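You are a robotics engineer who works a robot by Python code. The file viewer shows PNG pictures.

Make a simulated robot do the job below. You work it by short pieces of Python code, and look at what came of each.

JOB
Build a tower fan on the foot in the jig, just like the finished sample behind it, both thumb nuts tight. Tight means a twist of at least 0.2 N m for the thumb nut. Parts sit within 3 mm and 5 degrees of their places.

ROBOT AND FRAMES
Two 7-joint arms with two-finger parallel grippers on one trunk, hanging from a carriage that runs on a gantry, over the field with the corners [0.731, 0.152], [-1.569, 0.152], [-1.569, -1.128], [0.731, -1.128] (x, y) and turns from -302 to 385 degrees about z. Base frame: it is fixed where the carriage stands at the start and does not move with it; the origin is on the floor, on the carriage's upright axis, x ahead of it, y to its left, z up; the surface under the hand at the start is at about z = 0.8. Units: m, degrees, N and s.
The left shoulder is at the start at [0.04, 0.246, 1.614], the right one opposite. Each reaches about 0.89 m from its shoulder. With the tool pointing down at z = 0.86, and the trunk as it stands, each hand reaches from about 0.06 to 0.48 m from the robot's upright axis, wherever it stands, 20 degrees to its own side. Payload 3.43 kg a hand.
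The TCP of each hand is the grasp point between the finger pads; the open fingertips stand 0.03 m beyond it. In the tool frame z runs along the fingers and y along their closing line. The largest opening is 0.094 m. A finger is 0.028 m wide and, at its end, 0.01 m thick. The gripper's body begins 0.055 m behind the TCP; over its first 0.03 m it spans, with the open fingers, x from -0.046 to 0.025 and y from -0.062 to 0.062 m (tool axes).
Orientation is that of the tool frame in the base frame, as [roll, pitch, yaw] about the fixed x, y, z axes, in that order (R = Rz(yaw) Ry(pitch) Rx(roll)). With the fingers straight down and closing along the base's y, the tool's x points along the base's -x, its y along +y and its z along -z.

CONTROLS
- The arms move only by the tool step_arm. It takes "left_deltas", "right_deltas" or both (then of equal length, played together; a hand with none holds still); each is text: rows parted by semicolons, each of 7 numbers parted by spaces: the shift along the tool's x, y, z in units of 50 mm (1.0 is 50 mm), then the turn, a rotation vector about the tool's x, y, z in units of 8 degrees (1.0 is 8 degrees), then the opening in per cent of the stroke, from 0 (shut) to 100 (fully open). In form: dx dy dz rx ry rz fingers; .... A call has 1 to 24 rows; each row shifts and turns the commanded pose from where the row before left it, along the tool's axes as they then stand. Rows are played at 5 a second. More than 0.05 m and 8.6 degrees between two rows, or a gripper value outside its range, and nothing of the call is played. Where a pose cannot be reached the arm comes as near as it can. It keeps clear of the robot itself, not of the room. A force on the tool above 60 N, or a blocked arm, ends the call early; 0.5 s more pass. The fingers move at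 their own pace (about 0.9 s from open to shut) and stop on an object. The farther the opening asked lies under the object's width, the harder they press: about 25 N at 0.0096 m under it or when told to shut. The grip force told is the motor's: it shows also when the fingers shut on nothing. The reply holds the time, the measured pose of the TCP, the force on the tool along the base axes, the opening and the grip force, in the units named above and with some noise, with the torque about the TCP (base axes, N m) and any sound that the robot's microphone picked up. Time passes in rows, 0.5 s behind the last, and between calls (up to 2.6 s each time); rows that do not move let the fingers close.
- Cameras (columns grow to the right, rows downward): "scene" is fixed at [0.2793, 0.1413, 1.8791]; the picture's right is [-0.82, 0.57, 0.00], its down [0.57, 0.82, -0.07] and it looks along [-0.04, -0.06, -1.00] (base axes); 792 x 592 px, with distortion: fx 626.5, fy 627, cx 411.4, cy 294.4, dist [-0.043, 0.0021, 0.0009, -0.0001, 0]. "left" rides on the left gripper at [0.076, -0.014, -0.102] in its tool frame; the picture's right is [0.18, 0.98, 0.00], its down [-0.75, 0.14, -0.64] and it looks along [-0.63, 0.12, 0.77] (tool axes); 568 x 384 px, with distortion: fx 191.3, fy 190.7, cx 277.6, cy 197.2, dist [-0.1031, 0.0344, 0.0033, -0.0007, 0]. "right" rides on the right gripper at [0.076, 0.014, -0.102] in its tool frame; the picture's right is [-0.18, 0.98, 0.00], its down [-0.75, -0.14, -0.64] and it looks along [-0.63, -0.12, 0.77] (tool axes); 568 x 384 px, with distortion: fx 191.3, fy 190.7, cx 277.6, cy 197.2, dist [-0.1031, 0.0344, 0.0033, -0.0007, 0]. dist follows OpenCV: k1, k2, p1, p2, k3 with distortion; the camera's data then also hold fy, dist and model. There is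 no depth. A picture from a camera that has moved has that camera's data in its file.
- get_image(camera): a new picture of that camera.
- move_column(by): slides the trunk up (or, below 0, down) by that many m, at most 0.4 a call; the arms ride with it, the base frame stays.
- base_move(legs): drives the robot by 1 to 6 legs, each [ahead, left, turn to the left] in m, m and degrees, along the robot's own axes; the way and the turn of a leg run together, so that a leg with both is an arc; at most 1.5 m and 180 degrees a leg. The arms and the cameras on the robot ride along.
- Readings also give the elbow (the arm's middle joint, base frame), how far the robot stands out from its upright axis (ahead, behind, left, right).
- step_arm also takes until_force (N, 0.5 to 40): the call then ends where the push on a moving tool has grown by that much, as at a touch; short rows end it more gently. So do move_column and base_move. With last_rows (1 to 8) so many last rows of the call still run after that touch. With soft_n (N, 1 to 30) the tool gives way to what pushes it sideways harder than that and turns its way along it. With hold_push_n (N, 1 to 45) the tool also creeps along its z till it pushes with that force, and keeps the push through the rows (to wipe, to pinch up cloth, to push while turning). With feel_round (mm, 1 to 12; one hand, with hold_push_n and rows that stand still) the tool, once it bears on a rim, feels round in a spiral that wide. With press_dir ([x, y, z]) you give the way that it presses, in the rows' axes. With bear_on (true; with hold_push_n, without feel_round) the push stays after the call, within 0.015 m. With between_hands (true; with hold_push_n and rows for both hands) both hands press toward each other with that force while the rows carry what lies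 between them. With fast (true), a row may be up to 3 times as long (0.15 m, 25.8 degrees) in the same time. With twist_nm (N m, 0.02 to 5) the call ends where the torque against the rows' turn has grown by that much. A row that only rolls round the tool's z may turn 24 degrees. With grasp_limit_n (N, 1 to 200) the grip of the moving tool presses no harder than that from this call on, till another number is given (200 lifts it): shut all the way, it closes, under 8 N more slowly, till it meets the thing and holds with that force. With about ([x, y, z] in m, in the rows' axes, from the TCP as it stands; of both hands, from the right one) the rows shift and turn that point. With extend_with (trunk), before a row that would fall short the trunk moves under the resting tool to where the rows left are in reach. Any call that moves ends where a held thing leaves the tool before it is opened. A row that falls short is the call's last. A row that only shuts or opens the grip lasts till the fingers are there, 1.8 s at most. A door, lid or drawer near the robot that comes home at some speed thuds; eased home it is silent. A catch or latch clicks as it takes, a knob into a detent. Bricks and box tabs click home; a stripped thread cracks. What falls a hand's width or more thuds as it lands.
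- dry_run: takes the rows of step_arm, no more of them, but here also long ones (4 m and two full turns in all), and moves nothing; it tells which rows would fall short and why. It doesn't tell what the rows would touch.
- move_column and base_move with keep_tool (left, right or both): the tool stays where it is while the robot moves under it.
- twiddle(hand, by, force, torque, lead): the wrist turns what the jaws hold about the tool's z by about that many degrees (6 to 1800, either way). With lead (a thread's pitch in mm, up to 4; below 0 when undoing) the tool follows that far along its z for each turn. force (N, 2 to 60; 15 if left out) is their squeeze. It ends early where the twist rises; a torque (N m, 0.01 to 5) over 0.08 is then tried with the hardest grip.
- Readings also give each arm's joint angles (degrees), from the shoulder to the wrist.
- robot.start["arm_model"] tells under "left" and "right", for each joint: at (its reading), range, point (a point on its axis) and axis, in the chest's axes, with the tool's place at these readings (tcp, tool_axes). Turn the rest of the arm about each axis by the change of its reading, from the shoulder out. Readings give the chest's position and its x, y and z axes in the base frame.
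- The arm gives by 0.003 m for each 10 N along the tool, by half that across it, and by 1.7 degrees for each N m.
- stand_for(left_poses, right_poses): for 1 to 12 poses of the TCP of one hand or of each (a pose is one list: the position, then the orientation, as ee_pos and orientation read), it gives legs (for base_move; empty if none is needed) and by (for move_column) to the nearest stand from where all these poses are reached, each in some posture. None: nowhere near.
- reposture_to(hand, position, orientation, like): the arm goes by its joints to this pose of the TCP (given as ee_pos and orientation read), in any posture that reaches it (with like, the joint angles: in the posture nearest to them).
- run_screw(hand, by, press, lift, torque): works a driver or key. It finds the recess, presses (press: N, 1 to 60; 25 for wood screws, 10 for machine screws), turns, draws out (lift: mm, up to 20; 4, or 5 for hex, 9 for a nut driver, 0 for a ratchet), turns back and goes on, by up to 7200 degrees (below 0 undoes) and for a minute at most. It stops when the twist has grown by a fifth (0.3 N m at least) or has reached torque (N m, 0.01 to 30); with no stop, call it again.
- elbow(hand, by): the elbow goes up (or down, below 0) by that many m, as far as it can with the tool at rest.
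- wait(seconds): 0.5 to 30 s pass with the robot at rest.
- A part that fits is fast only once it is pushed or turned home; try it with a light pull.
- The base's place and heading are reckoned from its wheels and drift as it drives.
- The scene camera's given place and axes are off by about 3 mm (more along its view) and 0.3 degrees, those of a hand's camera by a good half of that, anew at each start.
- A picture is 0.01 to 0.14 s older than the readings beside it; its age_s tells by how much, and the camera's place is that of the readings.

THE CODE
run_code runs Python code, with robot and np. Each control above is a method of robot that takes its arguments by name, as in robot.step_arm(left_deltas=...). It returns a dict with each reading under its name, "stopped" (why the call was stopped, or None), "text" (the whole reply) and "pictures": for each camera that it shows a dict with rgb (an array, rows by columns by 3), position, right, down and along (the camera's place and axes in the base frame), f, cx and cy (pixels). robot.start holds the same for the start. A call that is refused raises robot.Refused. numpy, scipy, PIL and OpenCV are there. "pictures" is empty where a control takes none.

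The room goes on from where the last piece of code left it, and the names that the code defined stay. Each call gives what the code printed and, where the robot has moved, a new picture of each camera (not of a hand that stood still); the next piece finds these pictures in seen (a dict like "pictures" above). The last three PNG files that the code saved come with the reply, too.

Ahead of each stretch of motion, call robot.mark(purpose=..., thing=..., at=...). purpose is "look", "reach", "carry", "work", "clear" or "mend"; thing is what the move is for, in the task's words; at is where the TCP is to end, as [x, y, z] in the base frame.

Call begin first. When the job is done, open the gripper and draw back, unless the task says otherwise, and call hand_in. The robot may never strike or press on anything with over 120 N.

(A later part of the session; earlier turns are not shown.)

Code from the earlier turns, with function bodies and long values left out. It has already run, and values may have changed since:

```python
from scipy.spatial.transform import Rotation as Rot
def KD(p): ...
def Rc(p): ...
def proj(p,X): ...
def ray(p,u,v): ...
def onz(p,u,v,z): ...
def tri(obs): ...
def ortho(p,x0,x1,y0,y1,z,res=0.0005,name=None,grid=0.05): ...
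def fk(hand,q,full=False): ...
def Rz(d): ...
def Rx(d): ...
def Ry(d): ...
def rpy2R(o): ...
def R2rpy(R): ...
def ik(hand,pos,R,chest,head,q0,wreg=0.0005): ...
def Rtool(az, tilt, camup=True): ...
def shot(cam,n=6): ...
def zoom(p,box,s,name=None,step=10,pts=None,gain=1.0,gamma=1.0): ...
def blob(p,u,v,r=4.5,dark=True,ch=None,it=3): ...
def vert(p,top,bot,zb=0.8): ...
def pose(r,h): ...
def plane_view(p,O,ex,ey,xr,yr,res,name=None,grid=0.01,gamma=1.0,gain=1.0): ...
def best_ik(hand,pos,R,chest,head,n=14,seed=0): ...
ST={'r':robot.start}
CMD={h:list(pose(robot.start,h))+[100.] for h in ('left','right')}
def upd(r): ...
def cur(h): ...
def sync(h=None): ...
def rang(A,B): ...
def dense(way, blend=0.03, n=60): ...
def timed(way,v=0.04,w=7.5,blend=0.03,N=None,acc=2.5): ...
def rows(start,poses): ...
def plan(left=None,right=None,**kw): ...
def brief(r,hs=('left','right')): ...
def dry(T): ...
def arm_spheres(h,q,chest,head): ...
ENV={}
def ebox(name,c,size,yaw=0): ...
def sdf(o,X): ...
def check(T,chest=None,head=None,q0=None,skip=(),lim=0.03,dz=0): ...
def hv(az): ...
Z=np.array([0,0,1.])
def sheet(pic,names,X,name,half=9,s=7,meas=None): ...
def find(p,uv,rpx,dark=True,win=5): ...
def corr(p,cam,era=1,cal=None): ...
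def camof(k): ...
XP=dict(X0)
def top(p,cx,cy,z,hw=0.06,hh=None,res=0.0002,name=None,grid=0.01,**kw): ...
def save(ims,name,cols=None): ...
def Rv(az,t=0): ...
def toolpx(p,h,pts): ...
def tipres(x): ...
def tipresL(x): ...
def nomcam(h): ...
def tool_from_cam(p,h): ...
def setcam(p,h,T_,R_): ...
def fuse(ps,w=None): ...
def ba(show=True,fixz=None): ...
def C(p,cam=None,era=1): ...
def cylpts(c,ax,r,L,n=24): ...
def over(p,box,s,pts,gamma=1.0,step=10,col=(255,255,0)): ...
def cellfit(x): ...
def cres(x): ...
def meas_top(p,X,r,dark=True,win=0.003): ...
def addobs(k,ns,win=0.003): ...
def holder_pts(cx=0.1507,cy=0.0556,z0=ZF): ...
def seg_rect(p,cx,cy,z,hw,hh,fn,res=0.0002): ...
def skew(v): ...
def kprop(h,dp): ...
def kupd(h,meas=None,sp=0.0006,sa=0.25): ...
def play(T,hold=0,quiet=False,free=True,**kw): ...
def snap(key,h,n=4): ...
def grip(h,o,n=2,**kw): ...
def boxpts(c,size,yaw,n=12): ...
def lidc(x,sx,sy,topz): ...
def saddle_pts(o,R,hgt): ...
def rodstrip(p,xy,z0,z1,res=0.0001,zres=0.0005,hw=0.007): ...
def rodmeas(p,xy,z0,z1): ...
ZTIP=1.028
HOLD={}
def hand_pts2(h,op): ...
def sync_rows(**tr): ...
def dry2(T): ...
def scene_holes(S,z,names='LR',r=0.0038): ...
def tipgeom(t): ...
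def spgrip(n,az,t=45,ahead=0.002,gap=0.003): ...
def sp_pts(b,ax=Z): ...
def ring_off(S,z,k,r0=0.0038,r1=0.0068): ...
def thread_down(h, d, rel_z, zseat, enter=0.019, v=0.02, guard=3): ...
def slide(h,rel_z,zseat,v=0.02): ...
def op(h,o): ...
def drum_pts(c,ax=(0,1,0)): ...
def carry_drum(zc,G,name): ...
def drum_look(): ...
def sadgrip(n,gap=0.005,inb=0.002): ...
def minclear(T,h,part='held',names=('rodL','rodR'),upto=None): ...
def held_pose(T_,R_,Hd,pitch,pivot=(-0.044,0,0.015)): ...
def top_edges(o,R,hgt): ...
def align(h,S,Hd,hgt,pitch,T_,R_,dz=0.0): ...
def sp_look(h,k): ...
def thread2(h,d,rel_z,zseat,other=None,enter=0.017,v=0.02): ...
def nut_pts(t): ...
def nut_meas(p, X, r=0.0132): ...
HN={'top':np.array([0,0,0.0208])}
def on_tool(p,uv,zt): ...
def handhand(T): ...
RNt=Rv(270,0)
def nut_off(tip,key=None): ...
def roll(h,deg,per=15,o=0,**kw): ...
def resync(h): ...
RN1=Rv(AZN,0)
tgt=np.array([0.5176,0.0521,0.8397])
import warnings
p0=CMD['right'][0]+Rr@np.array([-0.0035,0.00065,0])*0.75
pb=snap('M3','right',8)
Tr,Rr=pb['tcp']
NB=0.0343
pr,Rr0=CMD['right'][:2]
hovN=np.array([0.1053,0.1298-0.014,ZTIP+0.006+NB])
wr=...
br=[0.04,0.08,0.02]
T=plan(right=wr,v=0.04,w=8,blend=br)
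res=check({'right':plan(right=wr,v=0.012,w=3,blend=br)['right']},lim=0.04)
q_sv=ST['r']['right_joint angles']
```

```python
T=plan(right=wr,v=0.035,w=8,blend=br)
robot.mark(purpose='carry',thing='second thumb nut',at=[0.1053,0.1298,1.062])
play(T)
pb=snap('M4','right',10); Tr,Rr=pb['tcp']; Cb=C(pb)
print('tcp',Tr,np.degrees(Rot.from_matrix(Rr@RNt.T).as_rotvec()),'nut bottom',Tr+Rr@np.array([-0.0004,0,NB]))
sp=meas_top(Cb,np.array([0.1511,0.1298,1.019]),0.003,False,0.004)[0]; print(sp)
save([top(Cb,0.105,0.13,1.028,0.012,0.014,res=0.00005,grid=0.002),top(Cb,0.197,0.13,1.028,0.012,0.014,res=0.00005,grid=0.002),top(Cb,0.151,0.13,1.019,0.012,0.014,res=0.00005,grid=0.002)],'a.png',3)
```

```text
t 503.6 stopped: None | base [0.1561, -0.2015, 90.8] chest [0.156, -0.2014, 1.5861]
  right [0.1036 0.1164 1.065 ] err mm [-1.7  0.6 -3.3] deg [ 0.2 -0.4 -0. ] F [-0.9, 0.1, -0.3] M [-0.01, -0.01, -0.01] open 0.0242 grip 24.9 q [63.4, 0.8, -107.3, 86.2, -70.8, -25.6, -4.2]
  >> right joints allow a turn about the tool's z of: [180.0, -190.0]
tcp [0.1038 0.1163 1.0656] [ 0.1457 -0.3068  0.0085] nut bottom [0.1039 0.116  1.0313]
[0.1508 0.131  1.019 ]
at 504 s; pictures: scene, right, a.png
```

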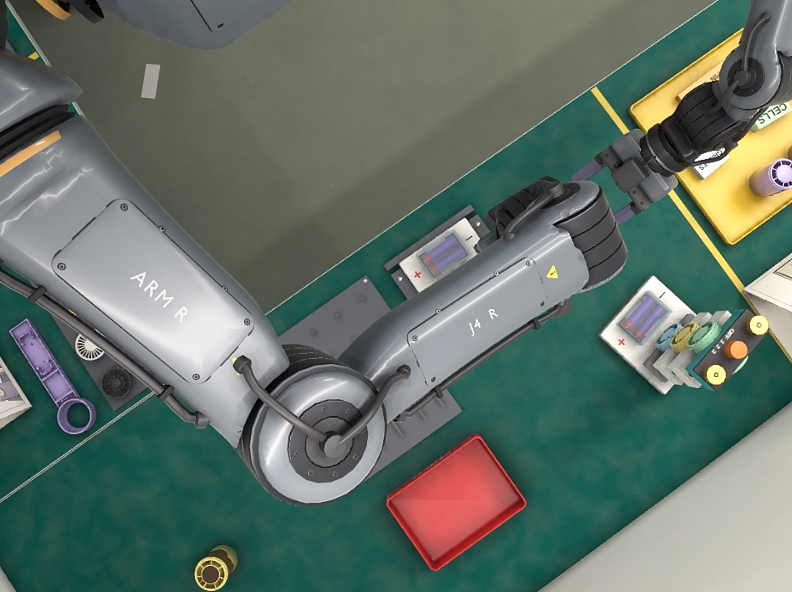

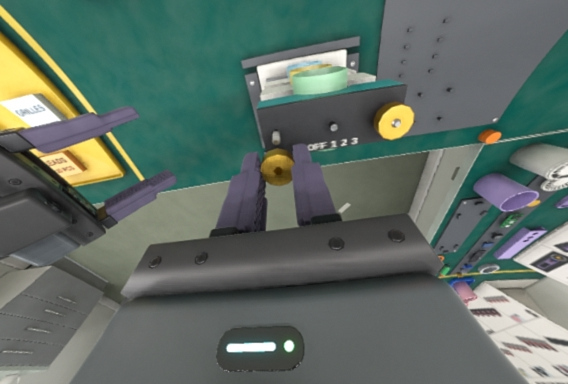

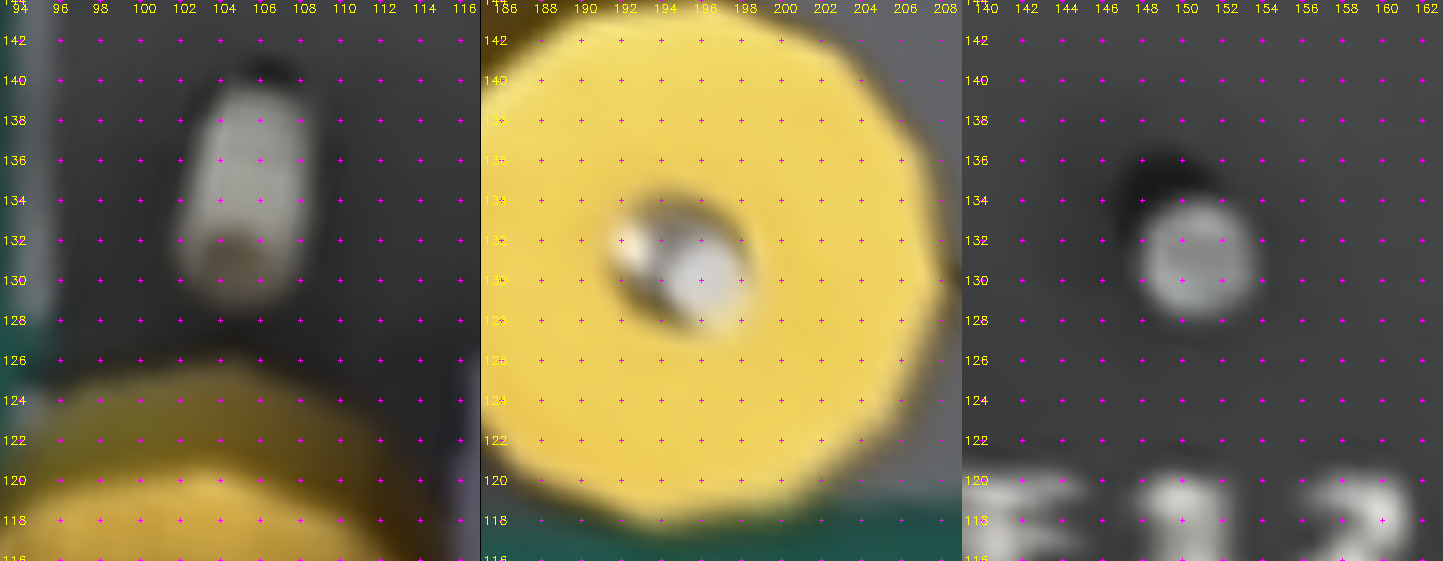

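```python
X=Tr+Rr@HN['top']; m=meas_top(Cb,X,0.0026,True,0.003); ht=Rr.T@(m[0]-Tr); print(np.round(ht*1000,2),m[1])
save([over(Cb,(245,135,315,195),10,nut_pts(Tr+Rr@HN['top']))],'a.png',1)
```

```text
[-1.   -0.14 19.9 ] 0.006306978
at 504 s; pictures: a.png
```

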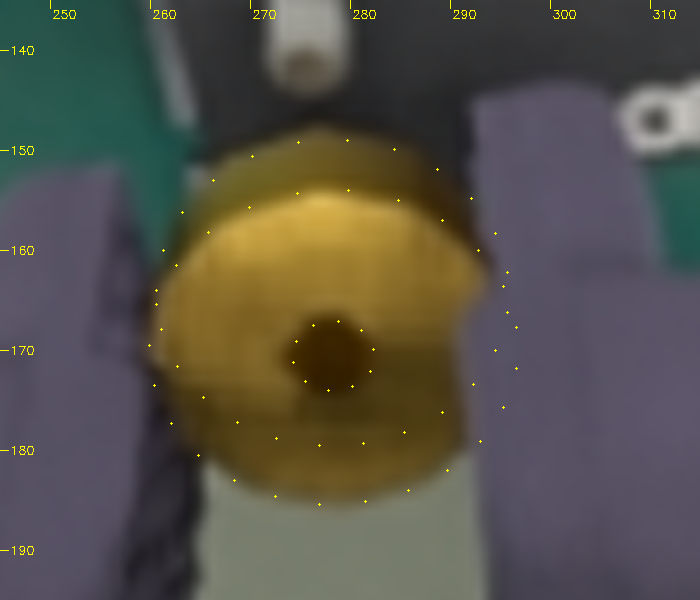

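```python
SPIN0=sp.copy(); TIPL=np.array([0.1045,0.1307])
def nut_off(tip,key=None):
    p=snap(key,'right',10); T_,R_=p['tcp']; m=meas_top(C(p),SPIN0,0.003,False,0.004)[0]
    nb=T_+R_@np.array([HN['top'][0],0,NB]); e=m-SPIN0
    off=nb[:2]-(tip+e[:2]); print('nut bottom',nb.round(4),'spindle shift mm',np.round(e*1000,2),'nut - tip mm',np.round(off*1000,2),'tilt',np.degrees(np.arcsin(R_[:2,2])).round(2)); return off,p
p0,R0=CMD['right'][:2]
play(plan(right=[(p0+np.array([0.0005,0.0143,0.0003]),R0,0)],v=0.007),free=False)
off,pb=nut_off(TIPL); pa=snap(None,'left',12)
save([zoom(C(pb),(240,100,400,200),6),plane_view(C(pa),(0.1052,0,0),(0,1,0),(0,0,1),(0.10,0.16),(0.995,1.04),0.0001,None,0.005)],'a.png',2)
```

```text
t 504.7 stopped: None | base [0.1561, -0.2015, 90.8] chest [0.156, -0.2015, 1.5861]
  right [0.1056 0.1287 1.0667] err mm [ 1.3 -1.9  0.9] deg [ 0.07 -0.12  0.03] F [0.0, 0.0, -0.6] M [-0.03, -0.02, -0.01] open 0.0242 grip 25.1 q [64.1, 1.0, -106.8, 84.5, -70.5, -24.3, -6.1]
  >> right joints allow a turn about the tool's z of: [180.0, -190.0]
nut bottom [0.1051 0.1292 1.0324] spindle shift mm [ 0.02 -0.38  0.  ] nut - tip mm [ 0.63 -1.13] tilt [0.25 0.09]
at 505 s; pictures: scene, right, a.png
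```

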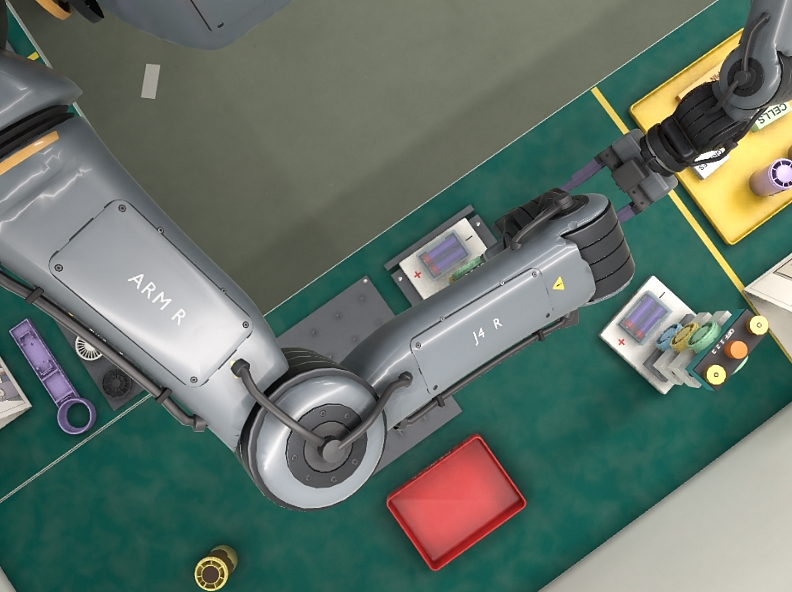

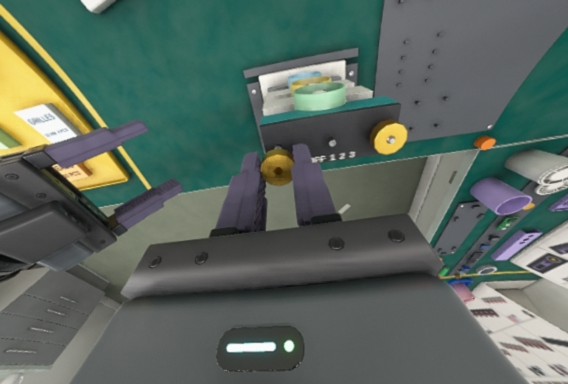

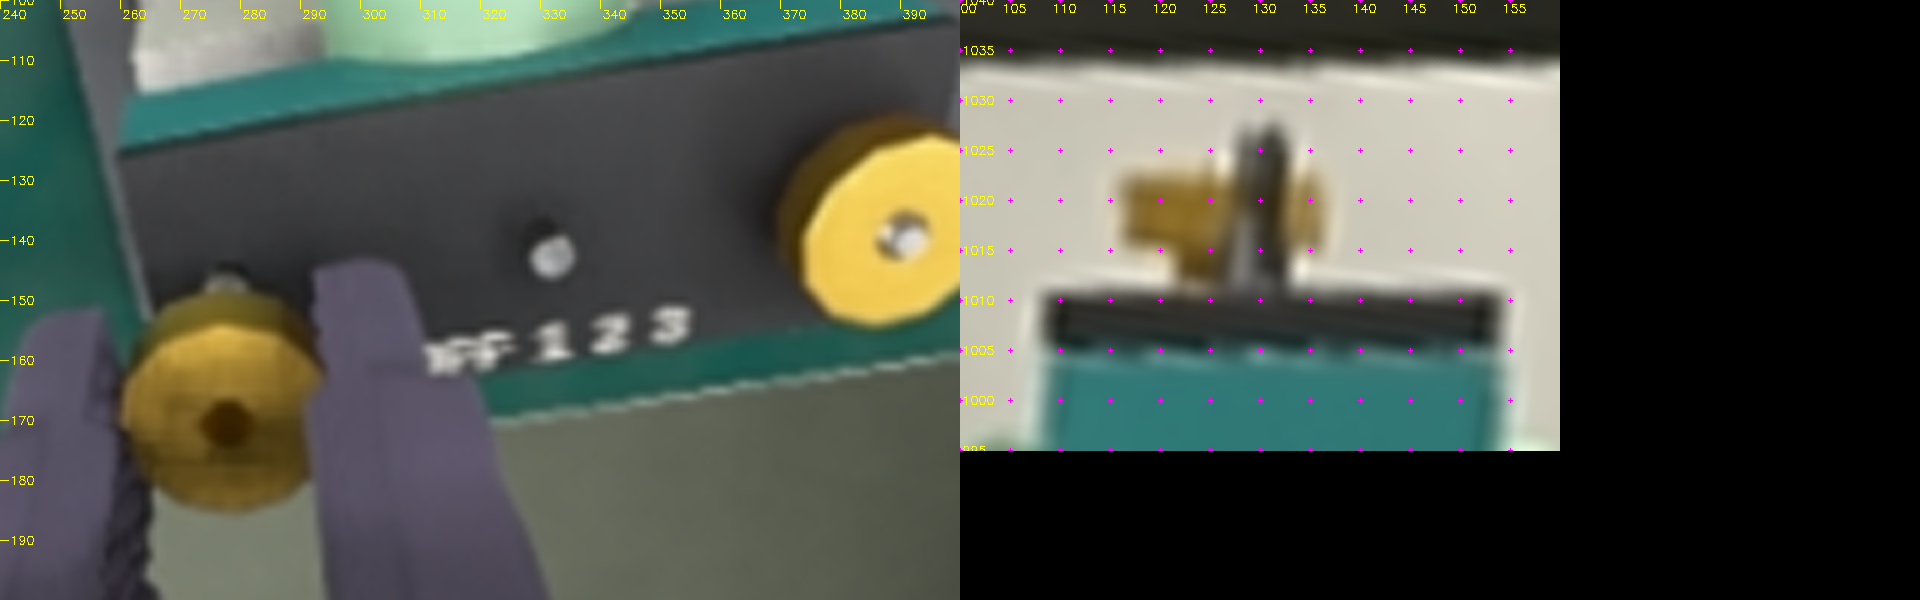

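```python
p0=CMD['right'][0]+np.array([-0.0005,0.001,0]); R_=CMD['right'][1]
r=play(plan(right=[(p0-Z*0.0005,R_,0),(p0-Z*0.020,R_,0)],v=0.002,blend=0.0004),until_force=2.5,free=False)
off,pb=nut_off(TIPL); pa=snap(None,'left',12)
save([zoom(C(pb),(240,100,400,200),6),plane_view(C(pa),(0.1052,0,0),(0,1,0),(0,0,1),(0.10,0.16),(0.995,1.04),0.0001,None,0.005)],'a.png',2)
```

```text
t 506.5 stopped: stopped in row 7 (right hand): the force on the tool changed by as much as was asked; the commanded pose now lies on the row's line, as far along as the tool got | base [0.1561, -0.2015, 90.8] chest [0.156, -0.2014, 1.5861]
  right [0.1047 0.1312 1.062 ] err mm [ 0.9 -0.4 -0. ] deg [ 0.07 -0.12  0.03] F [0.3, 0.2, -0.1] M [-0.02, -0.04, -0.04] open 0.0242 grip 25.1 q [63.6, 0.7, -107.2, 83.3, -69.6, -24.3, -7.0]
  >> right joints allow a turn about the tool's z of: [190.0, -190.0] | stopped in row 7 (right hand): the force on the tool changed by as much as was asked; the commanded pose now lies on the row's line, as far along as the tool got
nut bottom [0.1045 0.131  1.0278] spindle shift mm [ 0.67 -0.61  0.  ] nut - tip mm [-0.63  0.92] tilt [0.26 0.08]
at 507 s; pictures: scene, right, a.png
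```

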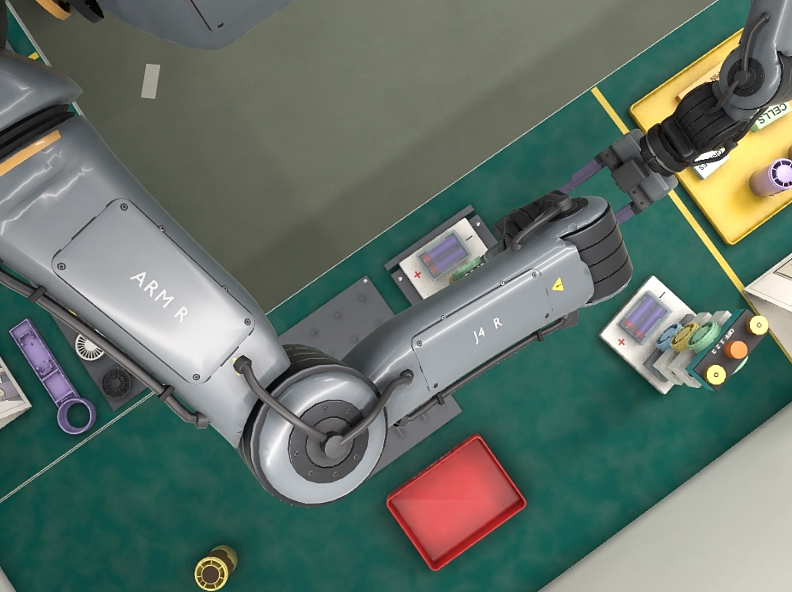

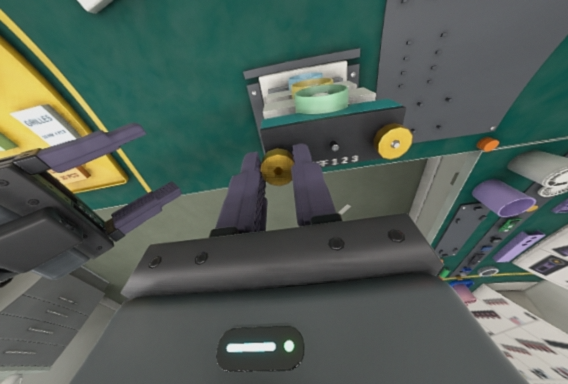

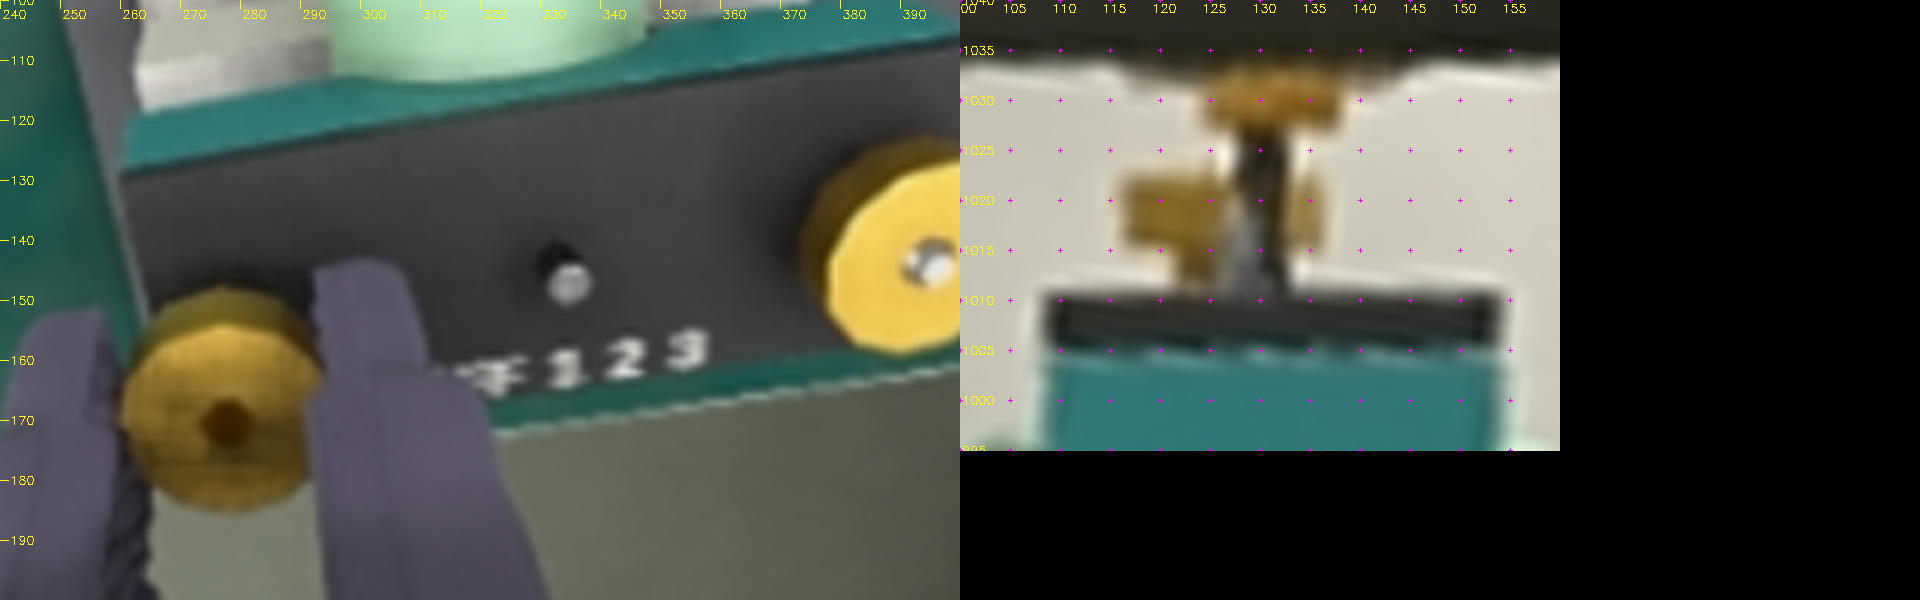

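```python
robot.mark(purpose='work',thing='second thumb nut',at=[0.1053,0.1302,1.045])
d=CMD['right'][1].T@np.array([0.00025,-0.0005,0])/0.05
s='%.4f %.4f 0 0 0 0 0; '%(d[0],d[1])+'; '.join(['0 0 0 0 0 1.875 0']*12)
t=robot.dry_run(right_deltas=s)['text']; print(t)
if 'every row' in t:
    z0=cur('right')[0][2]; r=upd(robot.step_arm(right_deltas=s,hold_push_n=4,twist_nm=0.15)); brief(r,['right']); print('dz',cur('right')[0][2]-z0)
    resync('right')
pb=snap('M5','right',8); pa=snap(None,'left',12)
save([zoom(C(pb),(160,100,320,200),6),plane_view(C(pa),(0.1052,0,0),(0,1,0),(0,0,1),(0.10,0.16),(0.995,1.04),0.0001,None,0.005)],'a.png',2)
```

```text
every row is in reach
t 510.4 stopped: None | base [0.1561, -0.2015, 90.8] chest [0.156, -0.2014, 1.5861]
  right [0.1057 0.1302 1.0494] err mm [  1.9  -1.4 -12.6] deg [ -0.45   0.27 179.93] F [1.5, -0.5, 4.0] M [0.01, 0.01, -0.01] open 0.0242 grip 25.0 q [39.1, 2.8, -74.3, 76.2, -85.1, -51.7, 154.5]
  >> right joints allow a turn about the tool's z of: [10.0, -360.0]
dz -0.012599999999999945
at 511 s; pictures: scene, right, a.png
```

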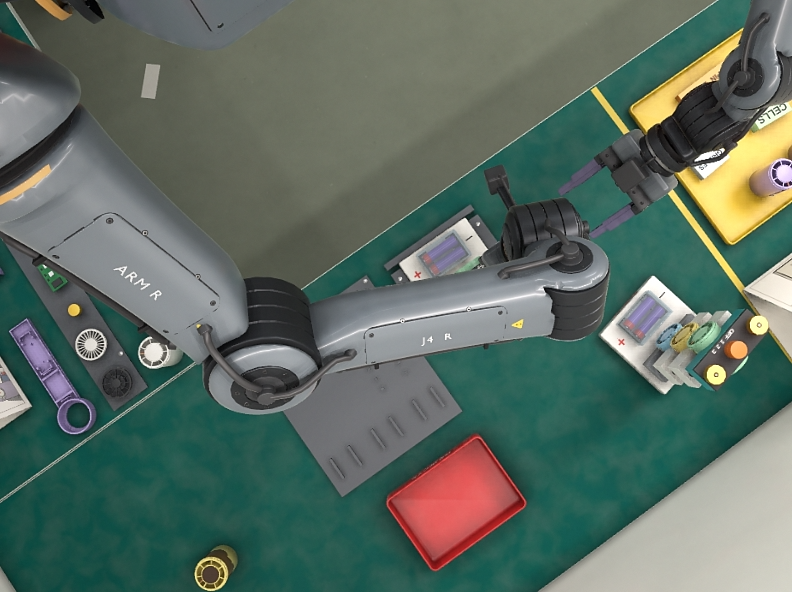

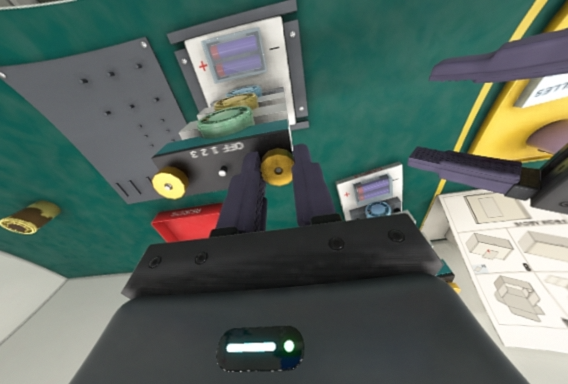

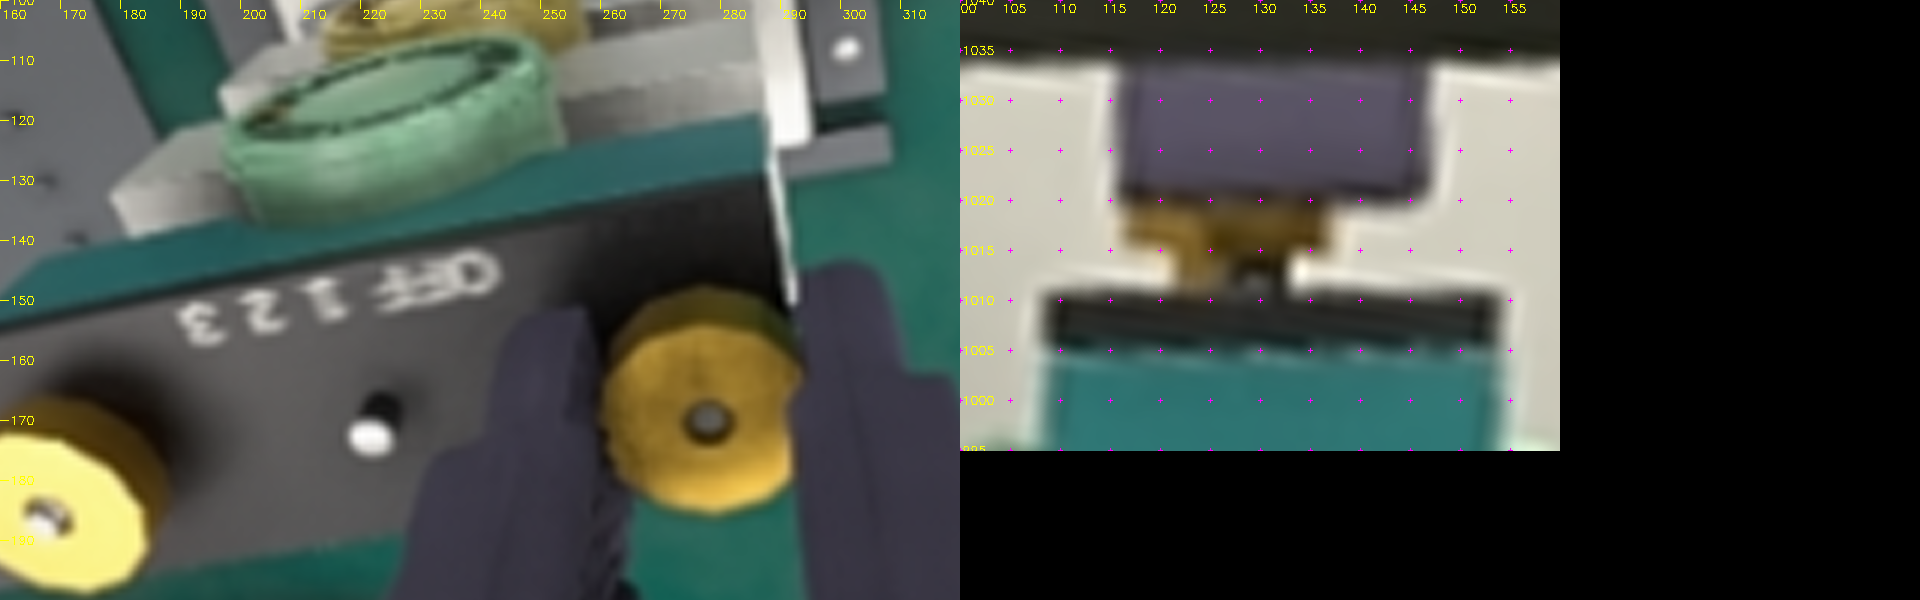

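```python
def tw(by,torque=0.27,lead=1.0,x=0.1052):
    r=upd(robot.twiddle(hand='right',by=by,torque=torque,lead=lead)); resync('right'); op('right',int(round(r['right_opening']/0.094*100)))
    print({k:v for k,v in r.items() if k in('stopped','time_s','fingers rolled','strokes','sound','right_ee_pos','right_orientation','right_opening','right_mean force','right_joint angles')})
    print([l for l in r['text'].split('\n') if not l.startswith(('left_','right_','chest','stands','robot x','trunk','time'))])
    pb=snap(None,'right',10); pa=snap(None,'left',12)
    save([top(C(pb),x,0.13,1.028,0.02,res=0.00007,grid=0.002),plane_view(C(pa),(x,0,0),(0,1,0),(0,0,1),(0.10,0.16),(0.995,1.04),0.0001,None,0.005)],'a.png',2)
    return r,pb
r,pb=tw(1800)
```

```text
{'stopped': None, 'time_s': 575.4, 'right_ee_pos': [0.106, 0.1319, 1.0429], 'right_orientation': [-179.6, -0.4, -109.0], 'right_mean force': [0.57, -0.74, 0.98], 'right_opening': 0.0385, 'right_joint angles': [39.8, 2.7, -75.5, 74.8, -83.6, -50.4, 172.5], 'fingers rolled': 391.0, 'strokes': 10}
['fingers rolled: 391.0', 'strokes: 10']
at 575 s; pictures: scene, right, a.png
```

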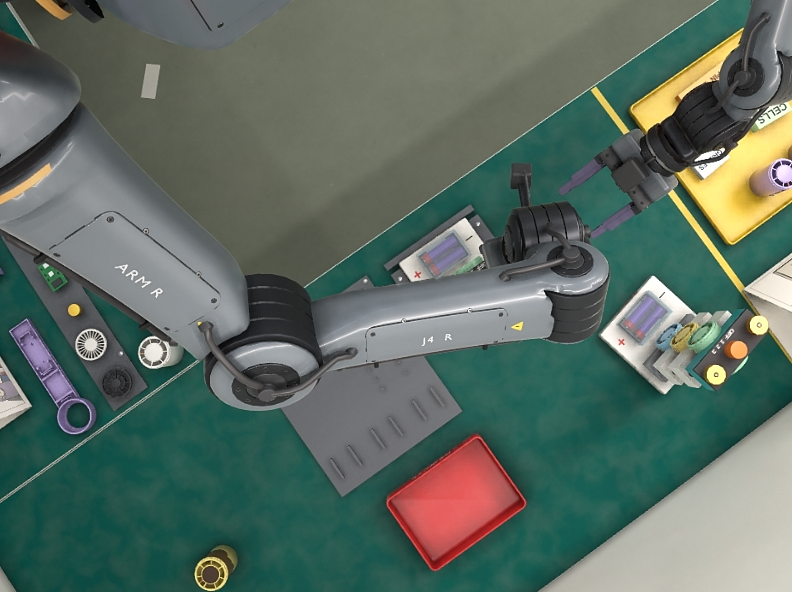

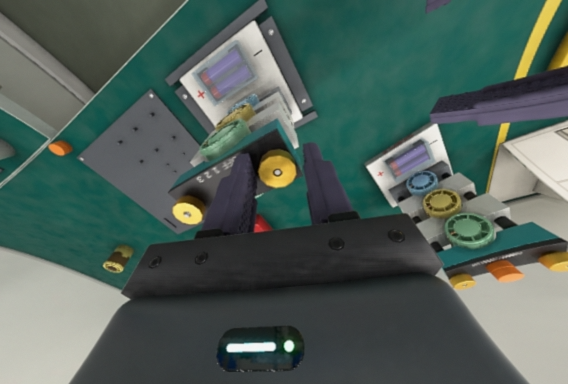

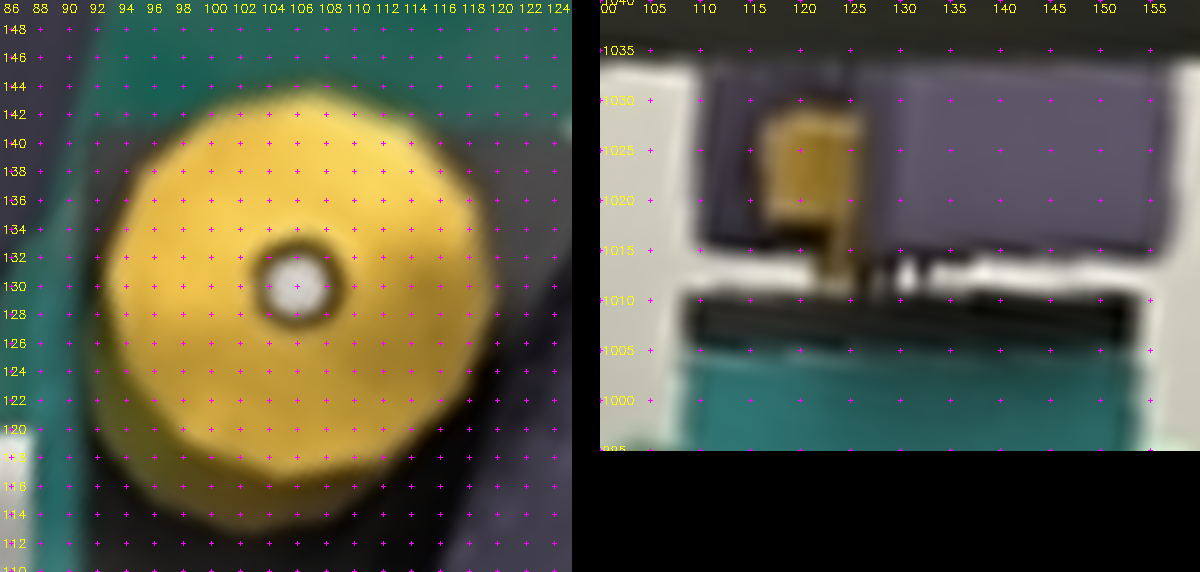

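```python
def azof(R): return np.degrees(np.arctan2(-R[1,0],-R[0,0]))
def rollrows(deg,per,o): 
    n=int(np.ceil(abs(deg)/per)); return ['0 0 0 0 0 %.4f %d'%(deg/n/8,o)]*n
def shiftrow(dp,dR,R,o):
    a=R.T@dp/0.05; w=np.degrees(R.T@Rot.from_matrix(dR).as_rotvec())/8
    return ' '.join('%.4f'%x for x in np.r_[a,w])+' %d'%o
Tr,Rr=pb['tcp']; az=azof(Rr); print(az)
rows_=[shiftrow(np.array([0.1054,0.1302,1.0468])-Tr,Rv(az,0)@Rr.T,Rr,44)]+rollrows(-(320-az),23,44)
s='; '.join(rows_); t=robot.dry_run(right_deltas=s)['text']; print(t)
if 'every row' in t:
    robot.mark(purpose='work',thing='second thumb nut',at=[0.1054,0.1302,1.045])
    r=upd(robot.step_arm(right_deltas=s)); resync('right'); op('right',44); brief(r,['right'])
    pb=snap('M6','right',10); Tr,Rr=pb['tcp']; print(Tr,azof(Rr),np.degrees(np.arcsin(Rr[:2,2])))
    save([top(C(pb),0.1052,0.13,1.028,0.02,res=0.00007,grid=0.002)],'a.png')
```

```text
70.99279844830379
right hand would fall short: row 1 (row 1: joint 5, 7 at its end (1 is at the shoulder); short by 0.005 m and 0.0 degrees; another posture of the arm reaches the last pose; with extend_with the robot looks for a place from which the rows are in reach)
at 575 s; pictures: scene
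```

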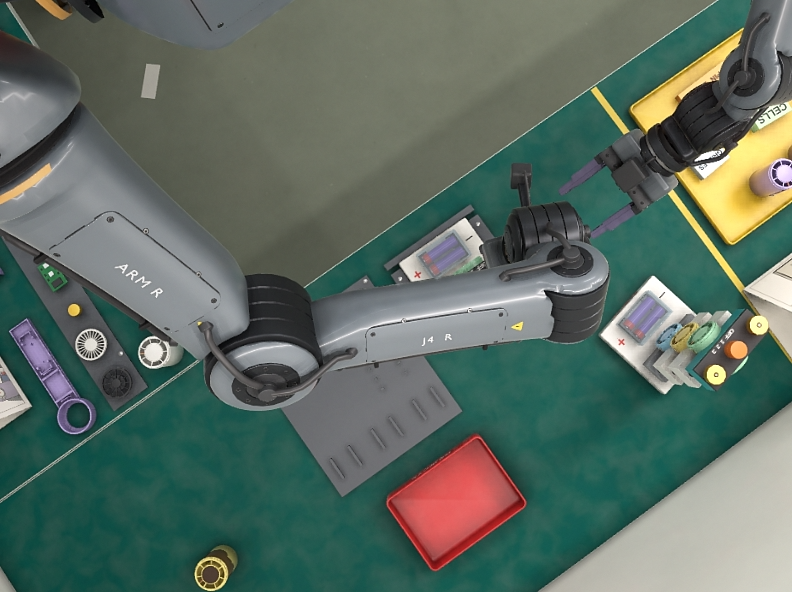

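```python
s='; '.join(rollrows(-(320-az),23,44)); t=robot.dry_run(right_deltas=s)['text']; print(t)
if 'every row' in t:
    robot.mark(purpose='work',thing='second thumb nut',at=[0.1054,0.1302,1.045])
    r=upd(robot.step_arm(right_deltas=s)); resync('right'); op('right',44); brief(r,['right'])
    pb=snap('M6','right',10); Tr,Rr=pb['tcp']; print(Tr,azof(Rr),np.degrees(np.arcsin(Rr[:2,2])))
    save([top(C(pb),0.1052,0.13,1.028,0.02,res=0.00007,grid=0.002)],'a.png')
```

```text
every row is in reach
t 578.0 stopped: None | base [0.1561, -0.2015, 90.8] chest [0.1573, -0.2008, 1.5851]
  right [0.1067 0.1314 1.0436] err mm [0. 0. 0.] deg [0. 0. 0.] F [0.1, -0.1, -0.2] M [0.0, 0.0, 0.01] open 0.0416 grip 0.0 q [74.2, -6.3, -125.6, 83.4, -55.1, -11.5, -48.2]
  >> right joints allow a turn about the tool's z of: [240.0, -140.0]
[0.1064 0.1314 1.0437] -40.00997784884877 [ 0.2808 -0.2712]
at 578 s; pictures: scene, right, a.png
```

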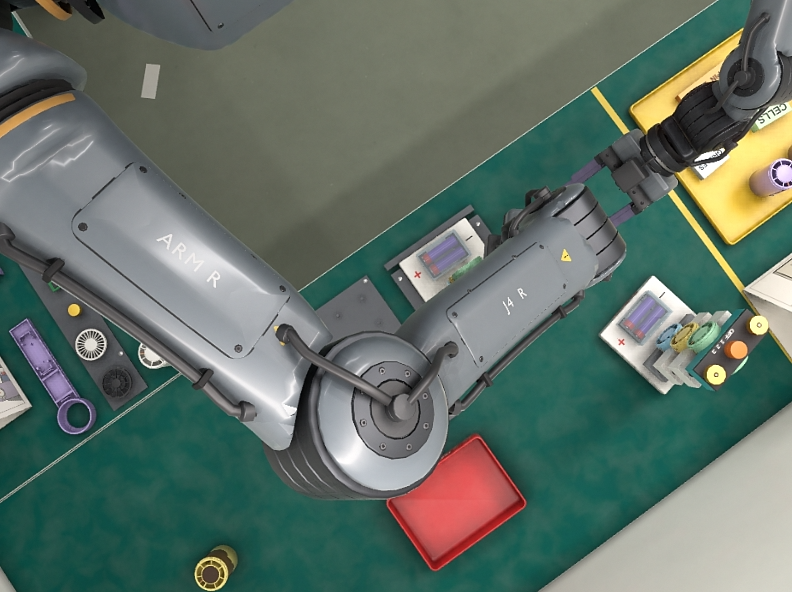

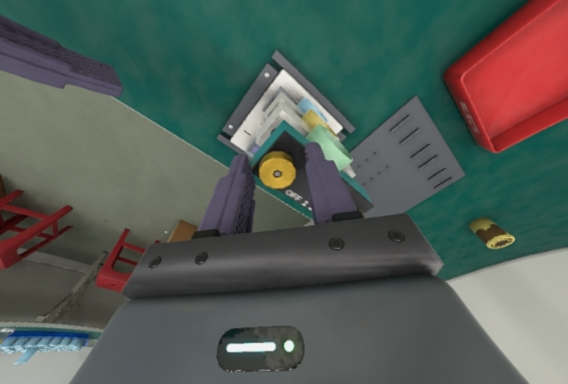

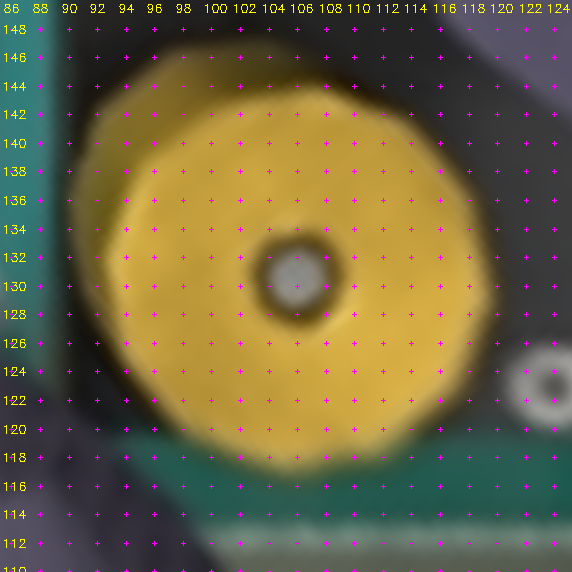

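```python
def stroke_fwd(deg=230,per=16.5,tn=0.15,pre=None):
    rows_=([pre] if pre else [])+['0 0 0 0 0 0 0']*2+rollrows(deg,per,0)
    r=upd(robot.step_arm(right_deltas='; '.join(rows_),twist_nm=tn)); resync('right'); op('right',0); brief(r,['right']); print('az %.1f'%azof(cur('right')[1])); return r
def stroke_back(deg=230):
    r=upd(robot.step_arm(right_deltas='; '.join(['0 0 0 0 0 0 42']+rollrows(-deg,23.5,42)))); resync('right'); op('right',42); return r
pre=shiftrow(np.array([-0.00045,-0.0007,0.0007]),np.eye(3),Rr,40)
r=stroke_fwd(pre=pre)
pb=snap(None,'right',10); pa=snap(None,'left',12)
save([top(C(pb),0.1052,0.13,1.028,0.02,res=0.00007,grid=0.002),plane_view(C(pa),(0.1052,0,0),(0,1,0),(0,0,1),(0.10,0.16),(0.995,1.04),0.0001,None,0.005)],'a.png',2)
```

```text
t 582.3 stopped: None | base [0.1561, -0.2015, 90.8] chest [0.1572, -0.2007, 1.5854]
  right [0.1059 0.1312 1.0446] err mm [0. 0. 0.] deg [0. 0. 0.] F [-1.5, 0.8, 0.4] M [-0.02, -0.02, 0.01] open 0.0242 grip 24.7 q [49.4, 3.1, -89.6, 77.3, -77.9, -38.4, 161.3]
  >> right joints allow a turn about the tool's z of: [10.0, -360.0]
az 89.5
at 584 s; pictures: scene, right, a.png
```

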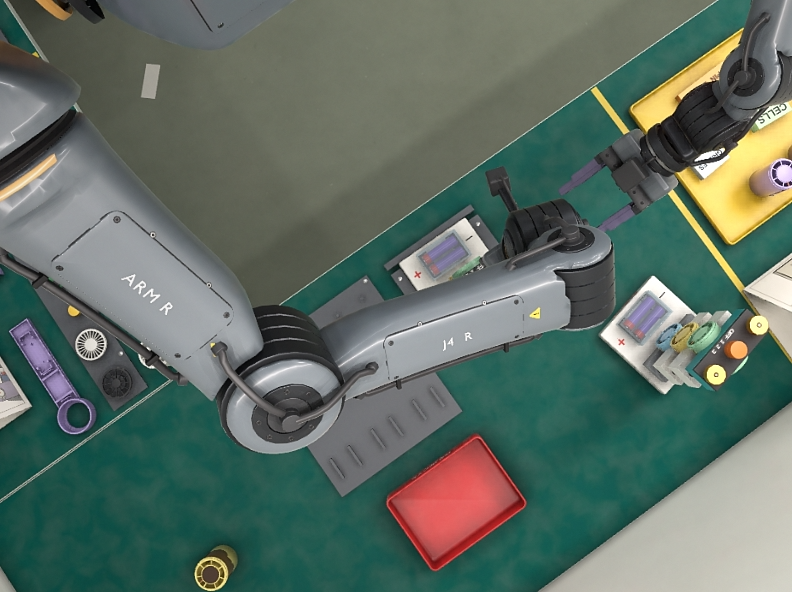

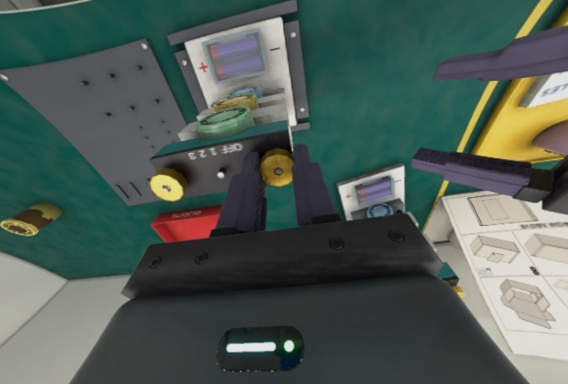

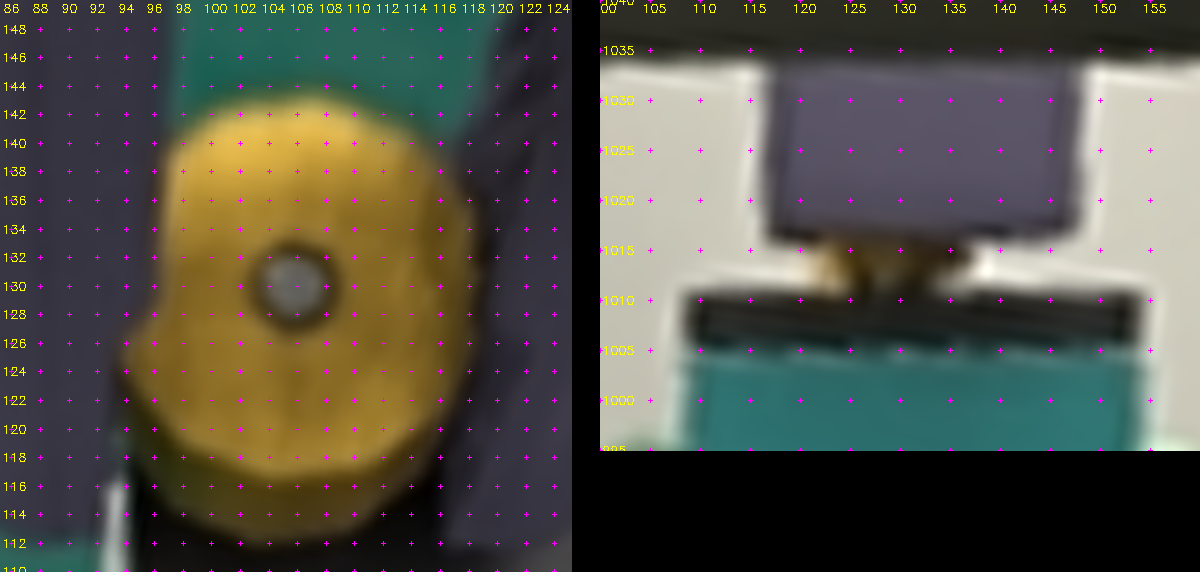

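```python
for i in range(4):
    stroke_back(230)
    r=stroke_fwd()
    if r['stopped'] or np.linalg.norm(r['right_ft_force'])>8: break
pb=snap(None,'right',10); pa=snap(None,'left',12)
save([top(C(pb),0.1052,0.13,1.028,0.02,res=0.00007,grid=0.002),plane_view(C(pa),(0.1052,0,0),(0,1,0),(0,0,1),(0.10,0.16),(0.995,1.04),0.0001,None,0.005)],'a.png',2)
```

```text
t 591.4 stopped: None | base [0.1561, -0.2015, 90.8] chest [0.1573, -0.2008, 1.5856]
  right [0.1049 0.1307 1.0441] err mm [0. 0. 0.] deg [0. 0. 0.] F [0.6, 0.1, -0.2] M [-0.01, 0.05, 0.0] open 0.0245 grip 25.1 q [49.5, 3.0, -89.9, 77.3, -77.7, -38.3, 161.0]
  >> right joints allow a turn about the tool's z of: [10.0, -360.0]
az 89.8
t 598.5 stopped: None | base [0.1561, -0.2015, 90.8] chest [0.156, -0.1994, 1.5857]
  right [0.1052 0.1301 1.0435] err mm [0. 0. 0.] deg [0. 0. 0.] F [0.7, 0.3, -1.6] M [0.0, 0.0, 0.03] open 0.0244 grip 25.3 q [48.8, 3.1, -89.2, 77.1, -77.8, -39.1, 160.7]
  >> right joints allow a turn about the tool's z of: [10.0, -360.0]
az 89.5
t 605.8 stopped: None | base [0.1561, -0.2016, 90.8] chest [0.1574, -0.202, 1.5842]
  right [0.1063 0.1292 1.0446] err mm [0. 0. 0.] deg [0. 0. 0.] F [0.3, -3.8, 0.4] M [0.02, 0.01, 0.06] open 0.0241 grip 24.9 q [50.9, 3.0, -92.1, 78.0, -76.5, -36.6, 162.4]
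  >> right joints allow a turn about the tool's z of: [10.0, -360.0]
az 89.6
t 613.0 stopped: stopped in row 8 (right hand): the torque grew by the amount asked; the commanded pose is now the measured one | base [0.1561, -0.2015, 90.8] chest [0.1569, -0.1998, 1.5861]
  right [0.1052 0.1294 1.045 ] err mm [0. 0. 0.] deg [0. 0. 0.] F [-0.7, -0.6, 0.2] M [-0.01, -0.03, -0.05] open 0.024 grip 24.9 q [60.1, 0.9, -105.5, 79.9, -69.2, -26.4, 29.7]
  >> right joints allow a turn about the tool's z of: [150.0, -230.0] | stopped in row 8 (right hand): the torque grew by the amount asked; the commanded pose is now the measured one
az -130.6
at 613 s; pictures: scene, right, a.png
```

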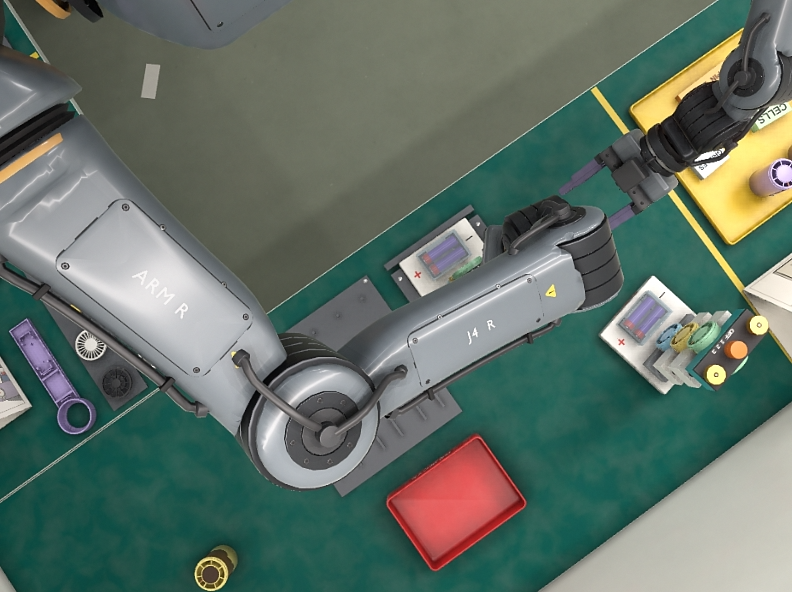

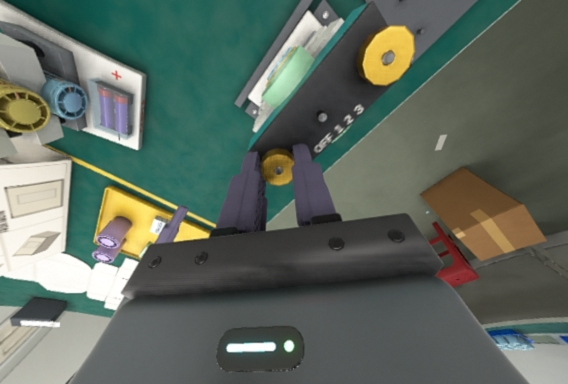

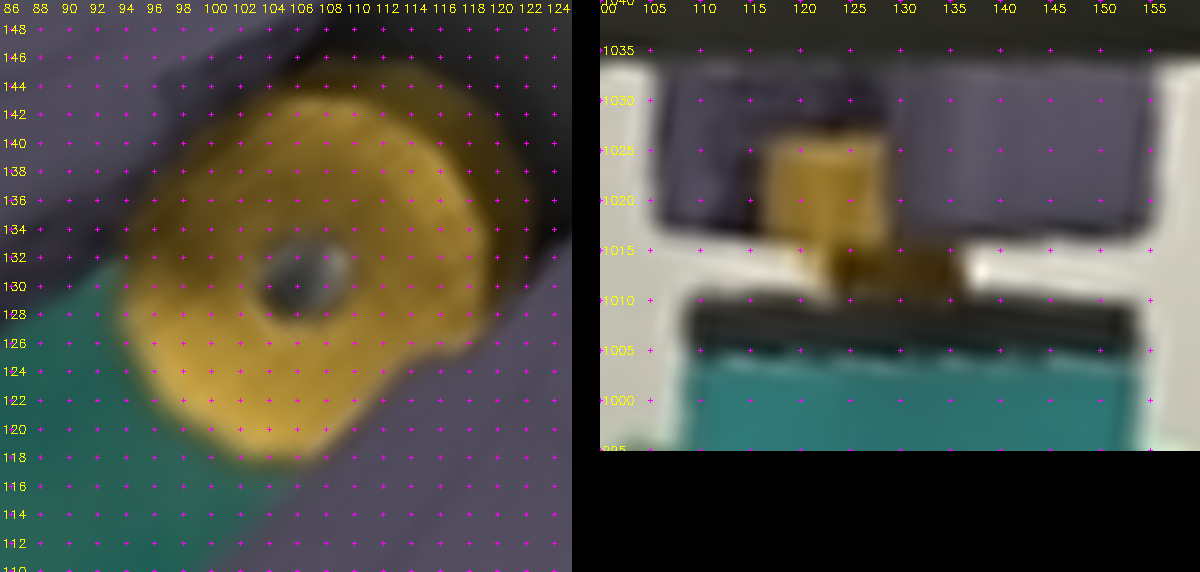

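```python
y0=azof(cur('right')[1]); print(ST['r']['right_moment'])
r=upd(robot.step_arm(right_deltas='; '.join(['0 0 0 0 0 0.25 0']*20),twist_nm=0.30)); resync('right'); op('right',0); brief(r,['right']); print('turned',y0-azof(cur('right')[1]), r.get('sound'))
print([l for l in r['text'].split('\n') if not l.startswith(('left_','right_','chest','stands','robot x','trunk','time'))])
```

```text
[-0.01, -0.03, -0.05]
t 618.2 stopped: None | base [0.1561, -0.2015, 90.8] chest [0.1569, -0.1998, 1.5861]
  right [0.1053 0.1295 1.0449] err mm [0. 0. 0.] deg [0. 0. 0.] F [-0.4, -0.5, -0.8] M [0.04, -0.03, 0.22] open 0.024 grip 25.2 q [54.2, 2.7, -97.0, 78.8, -73.6, -32.8, 64.5]
  >> right joints allow a turn about the tool's z of: [110.0, -270.0]
turned 39.599999999999966 None
["right joints allow a turn about the tool's z of: [110.0, -270.0]"]
at 618 s; pictures: scene, right
```

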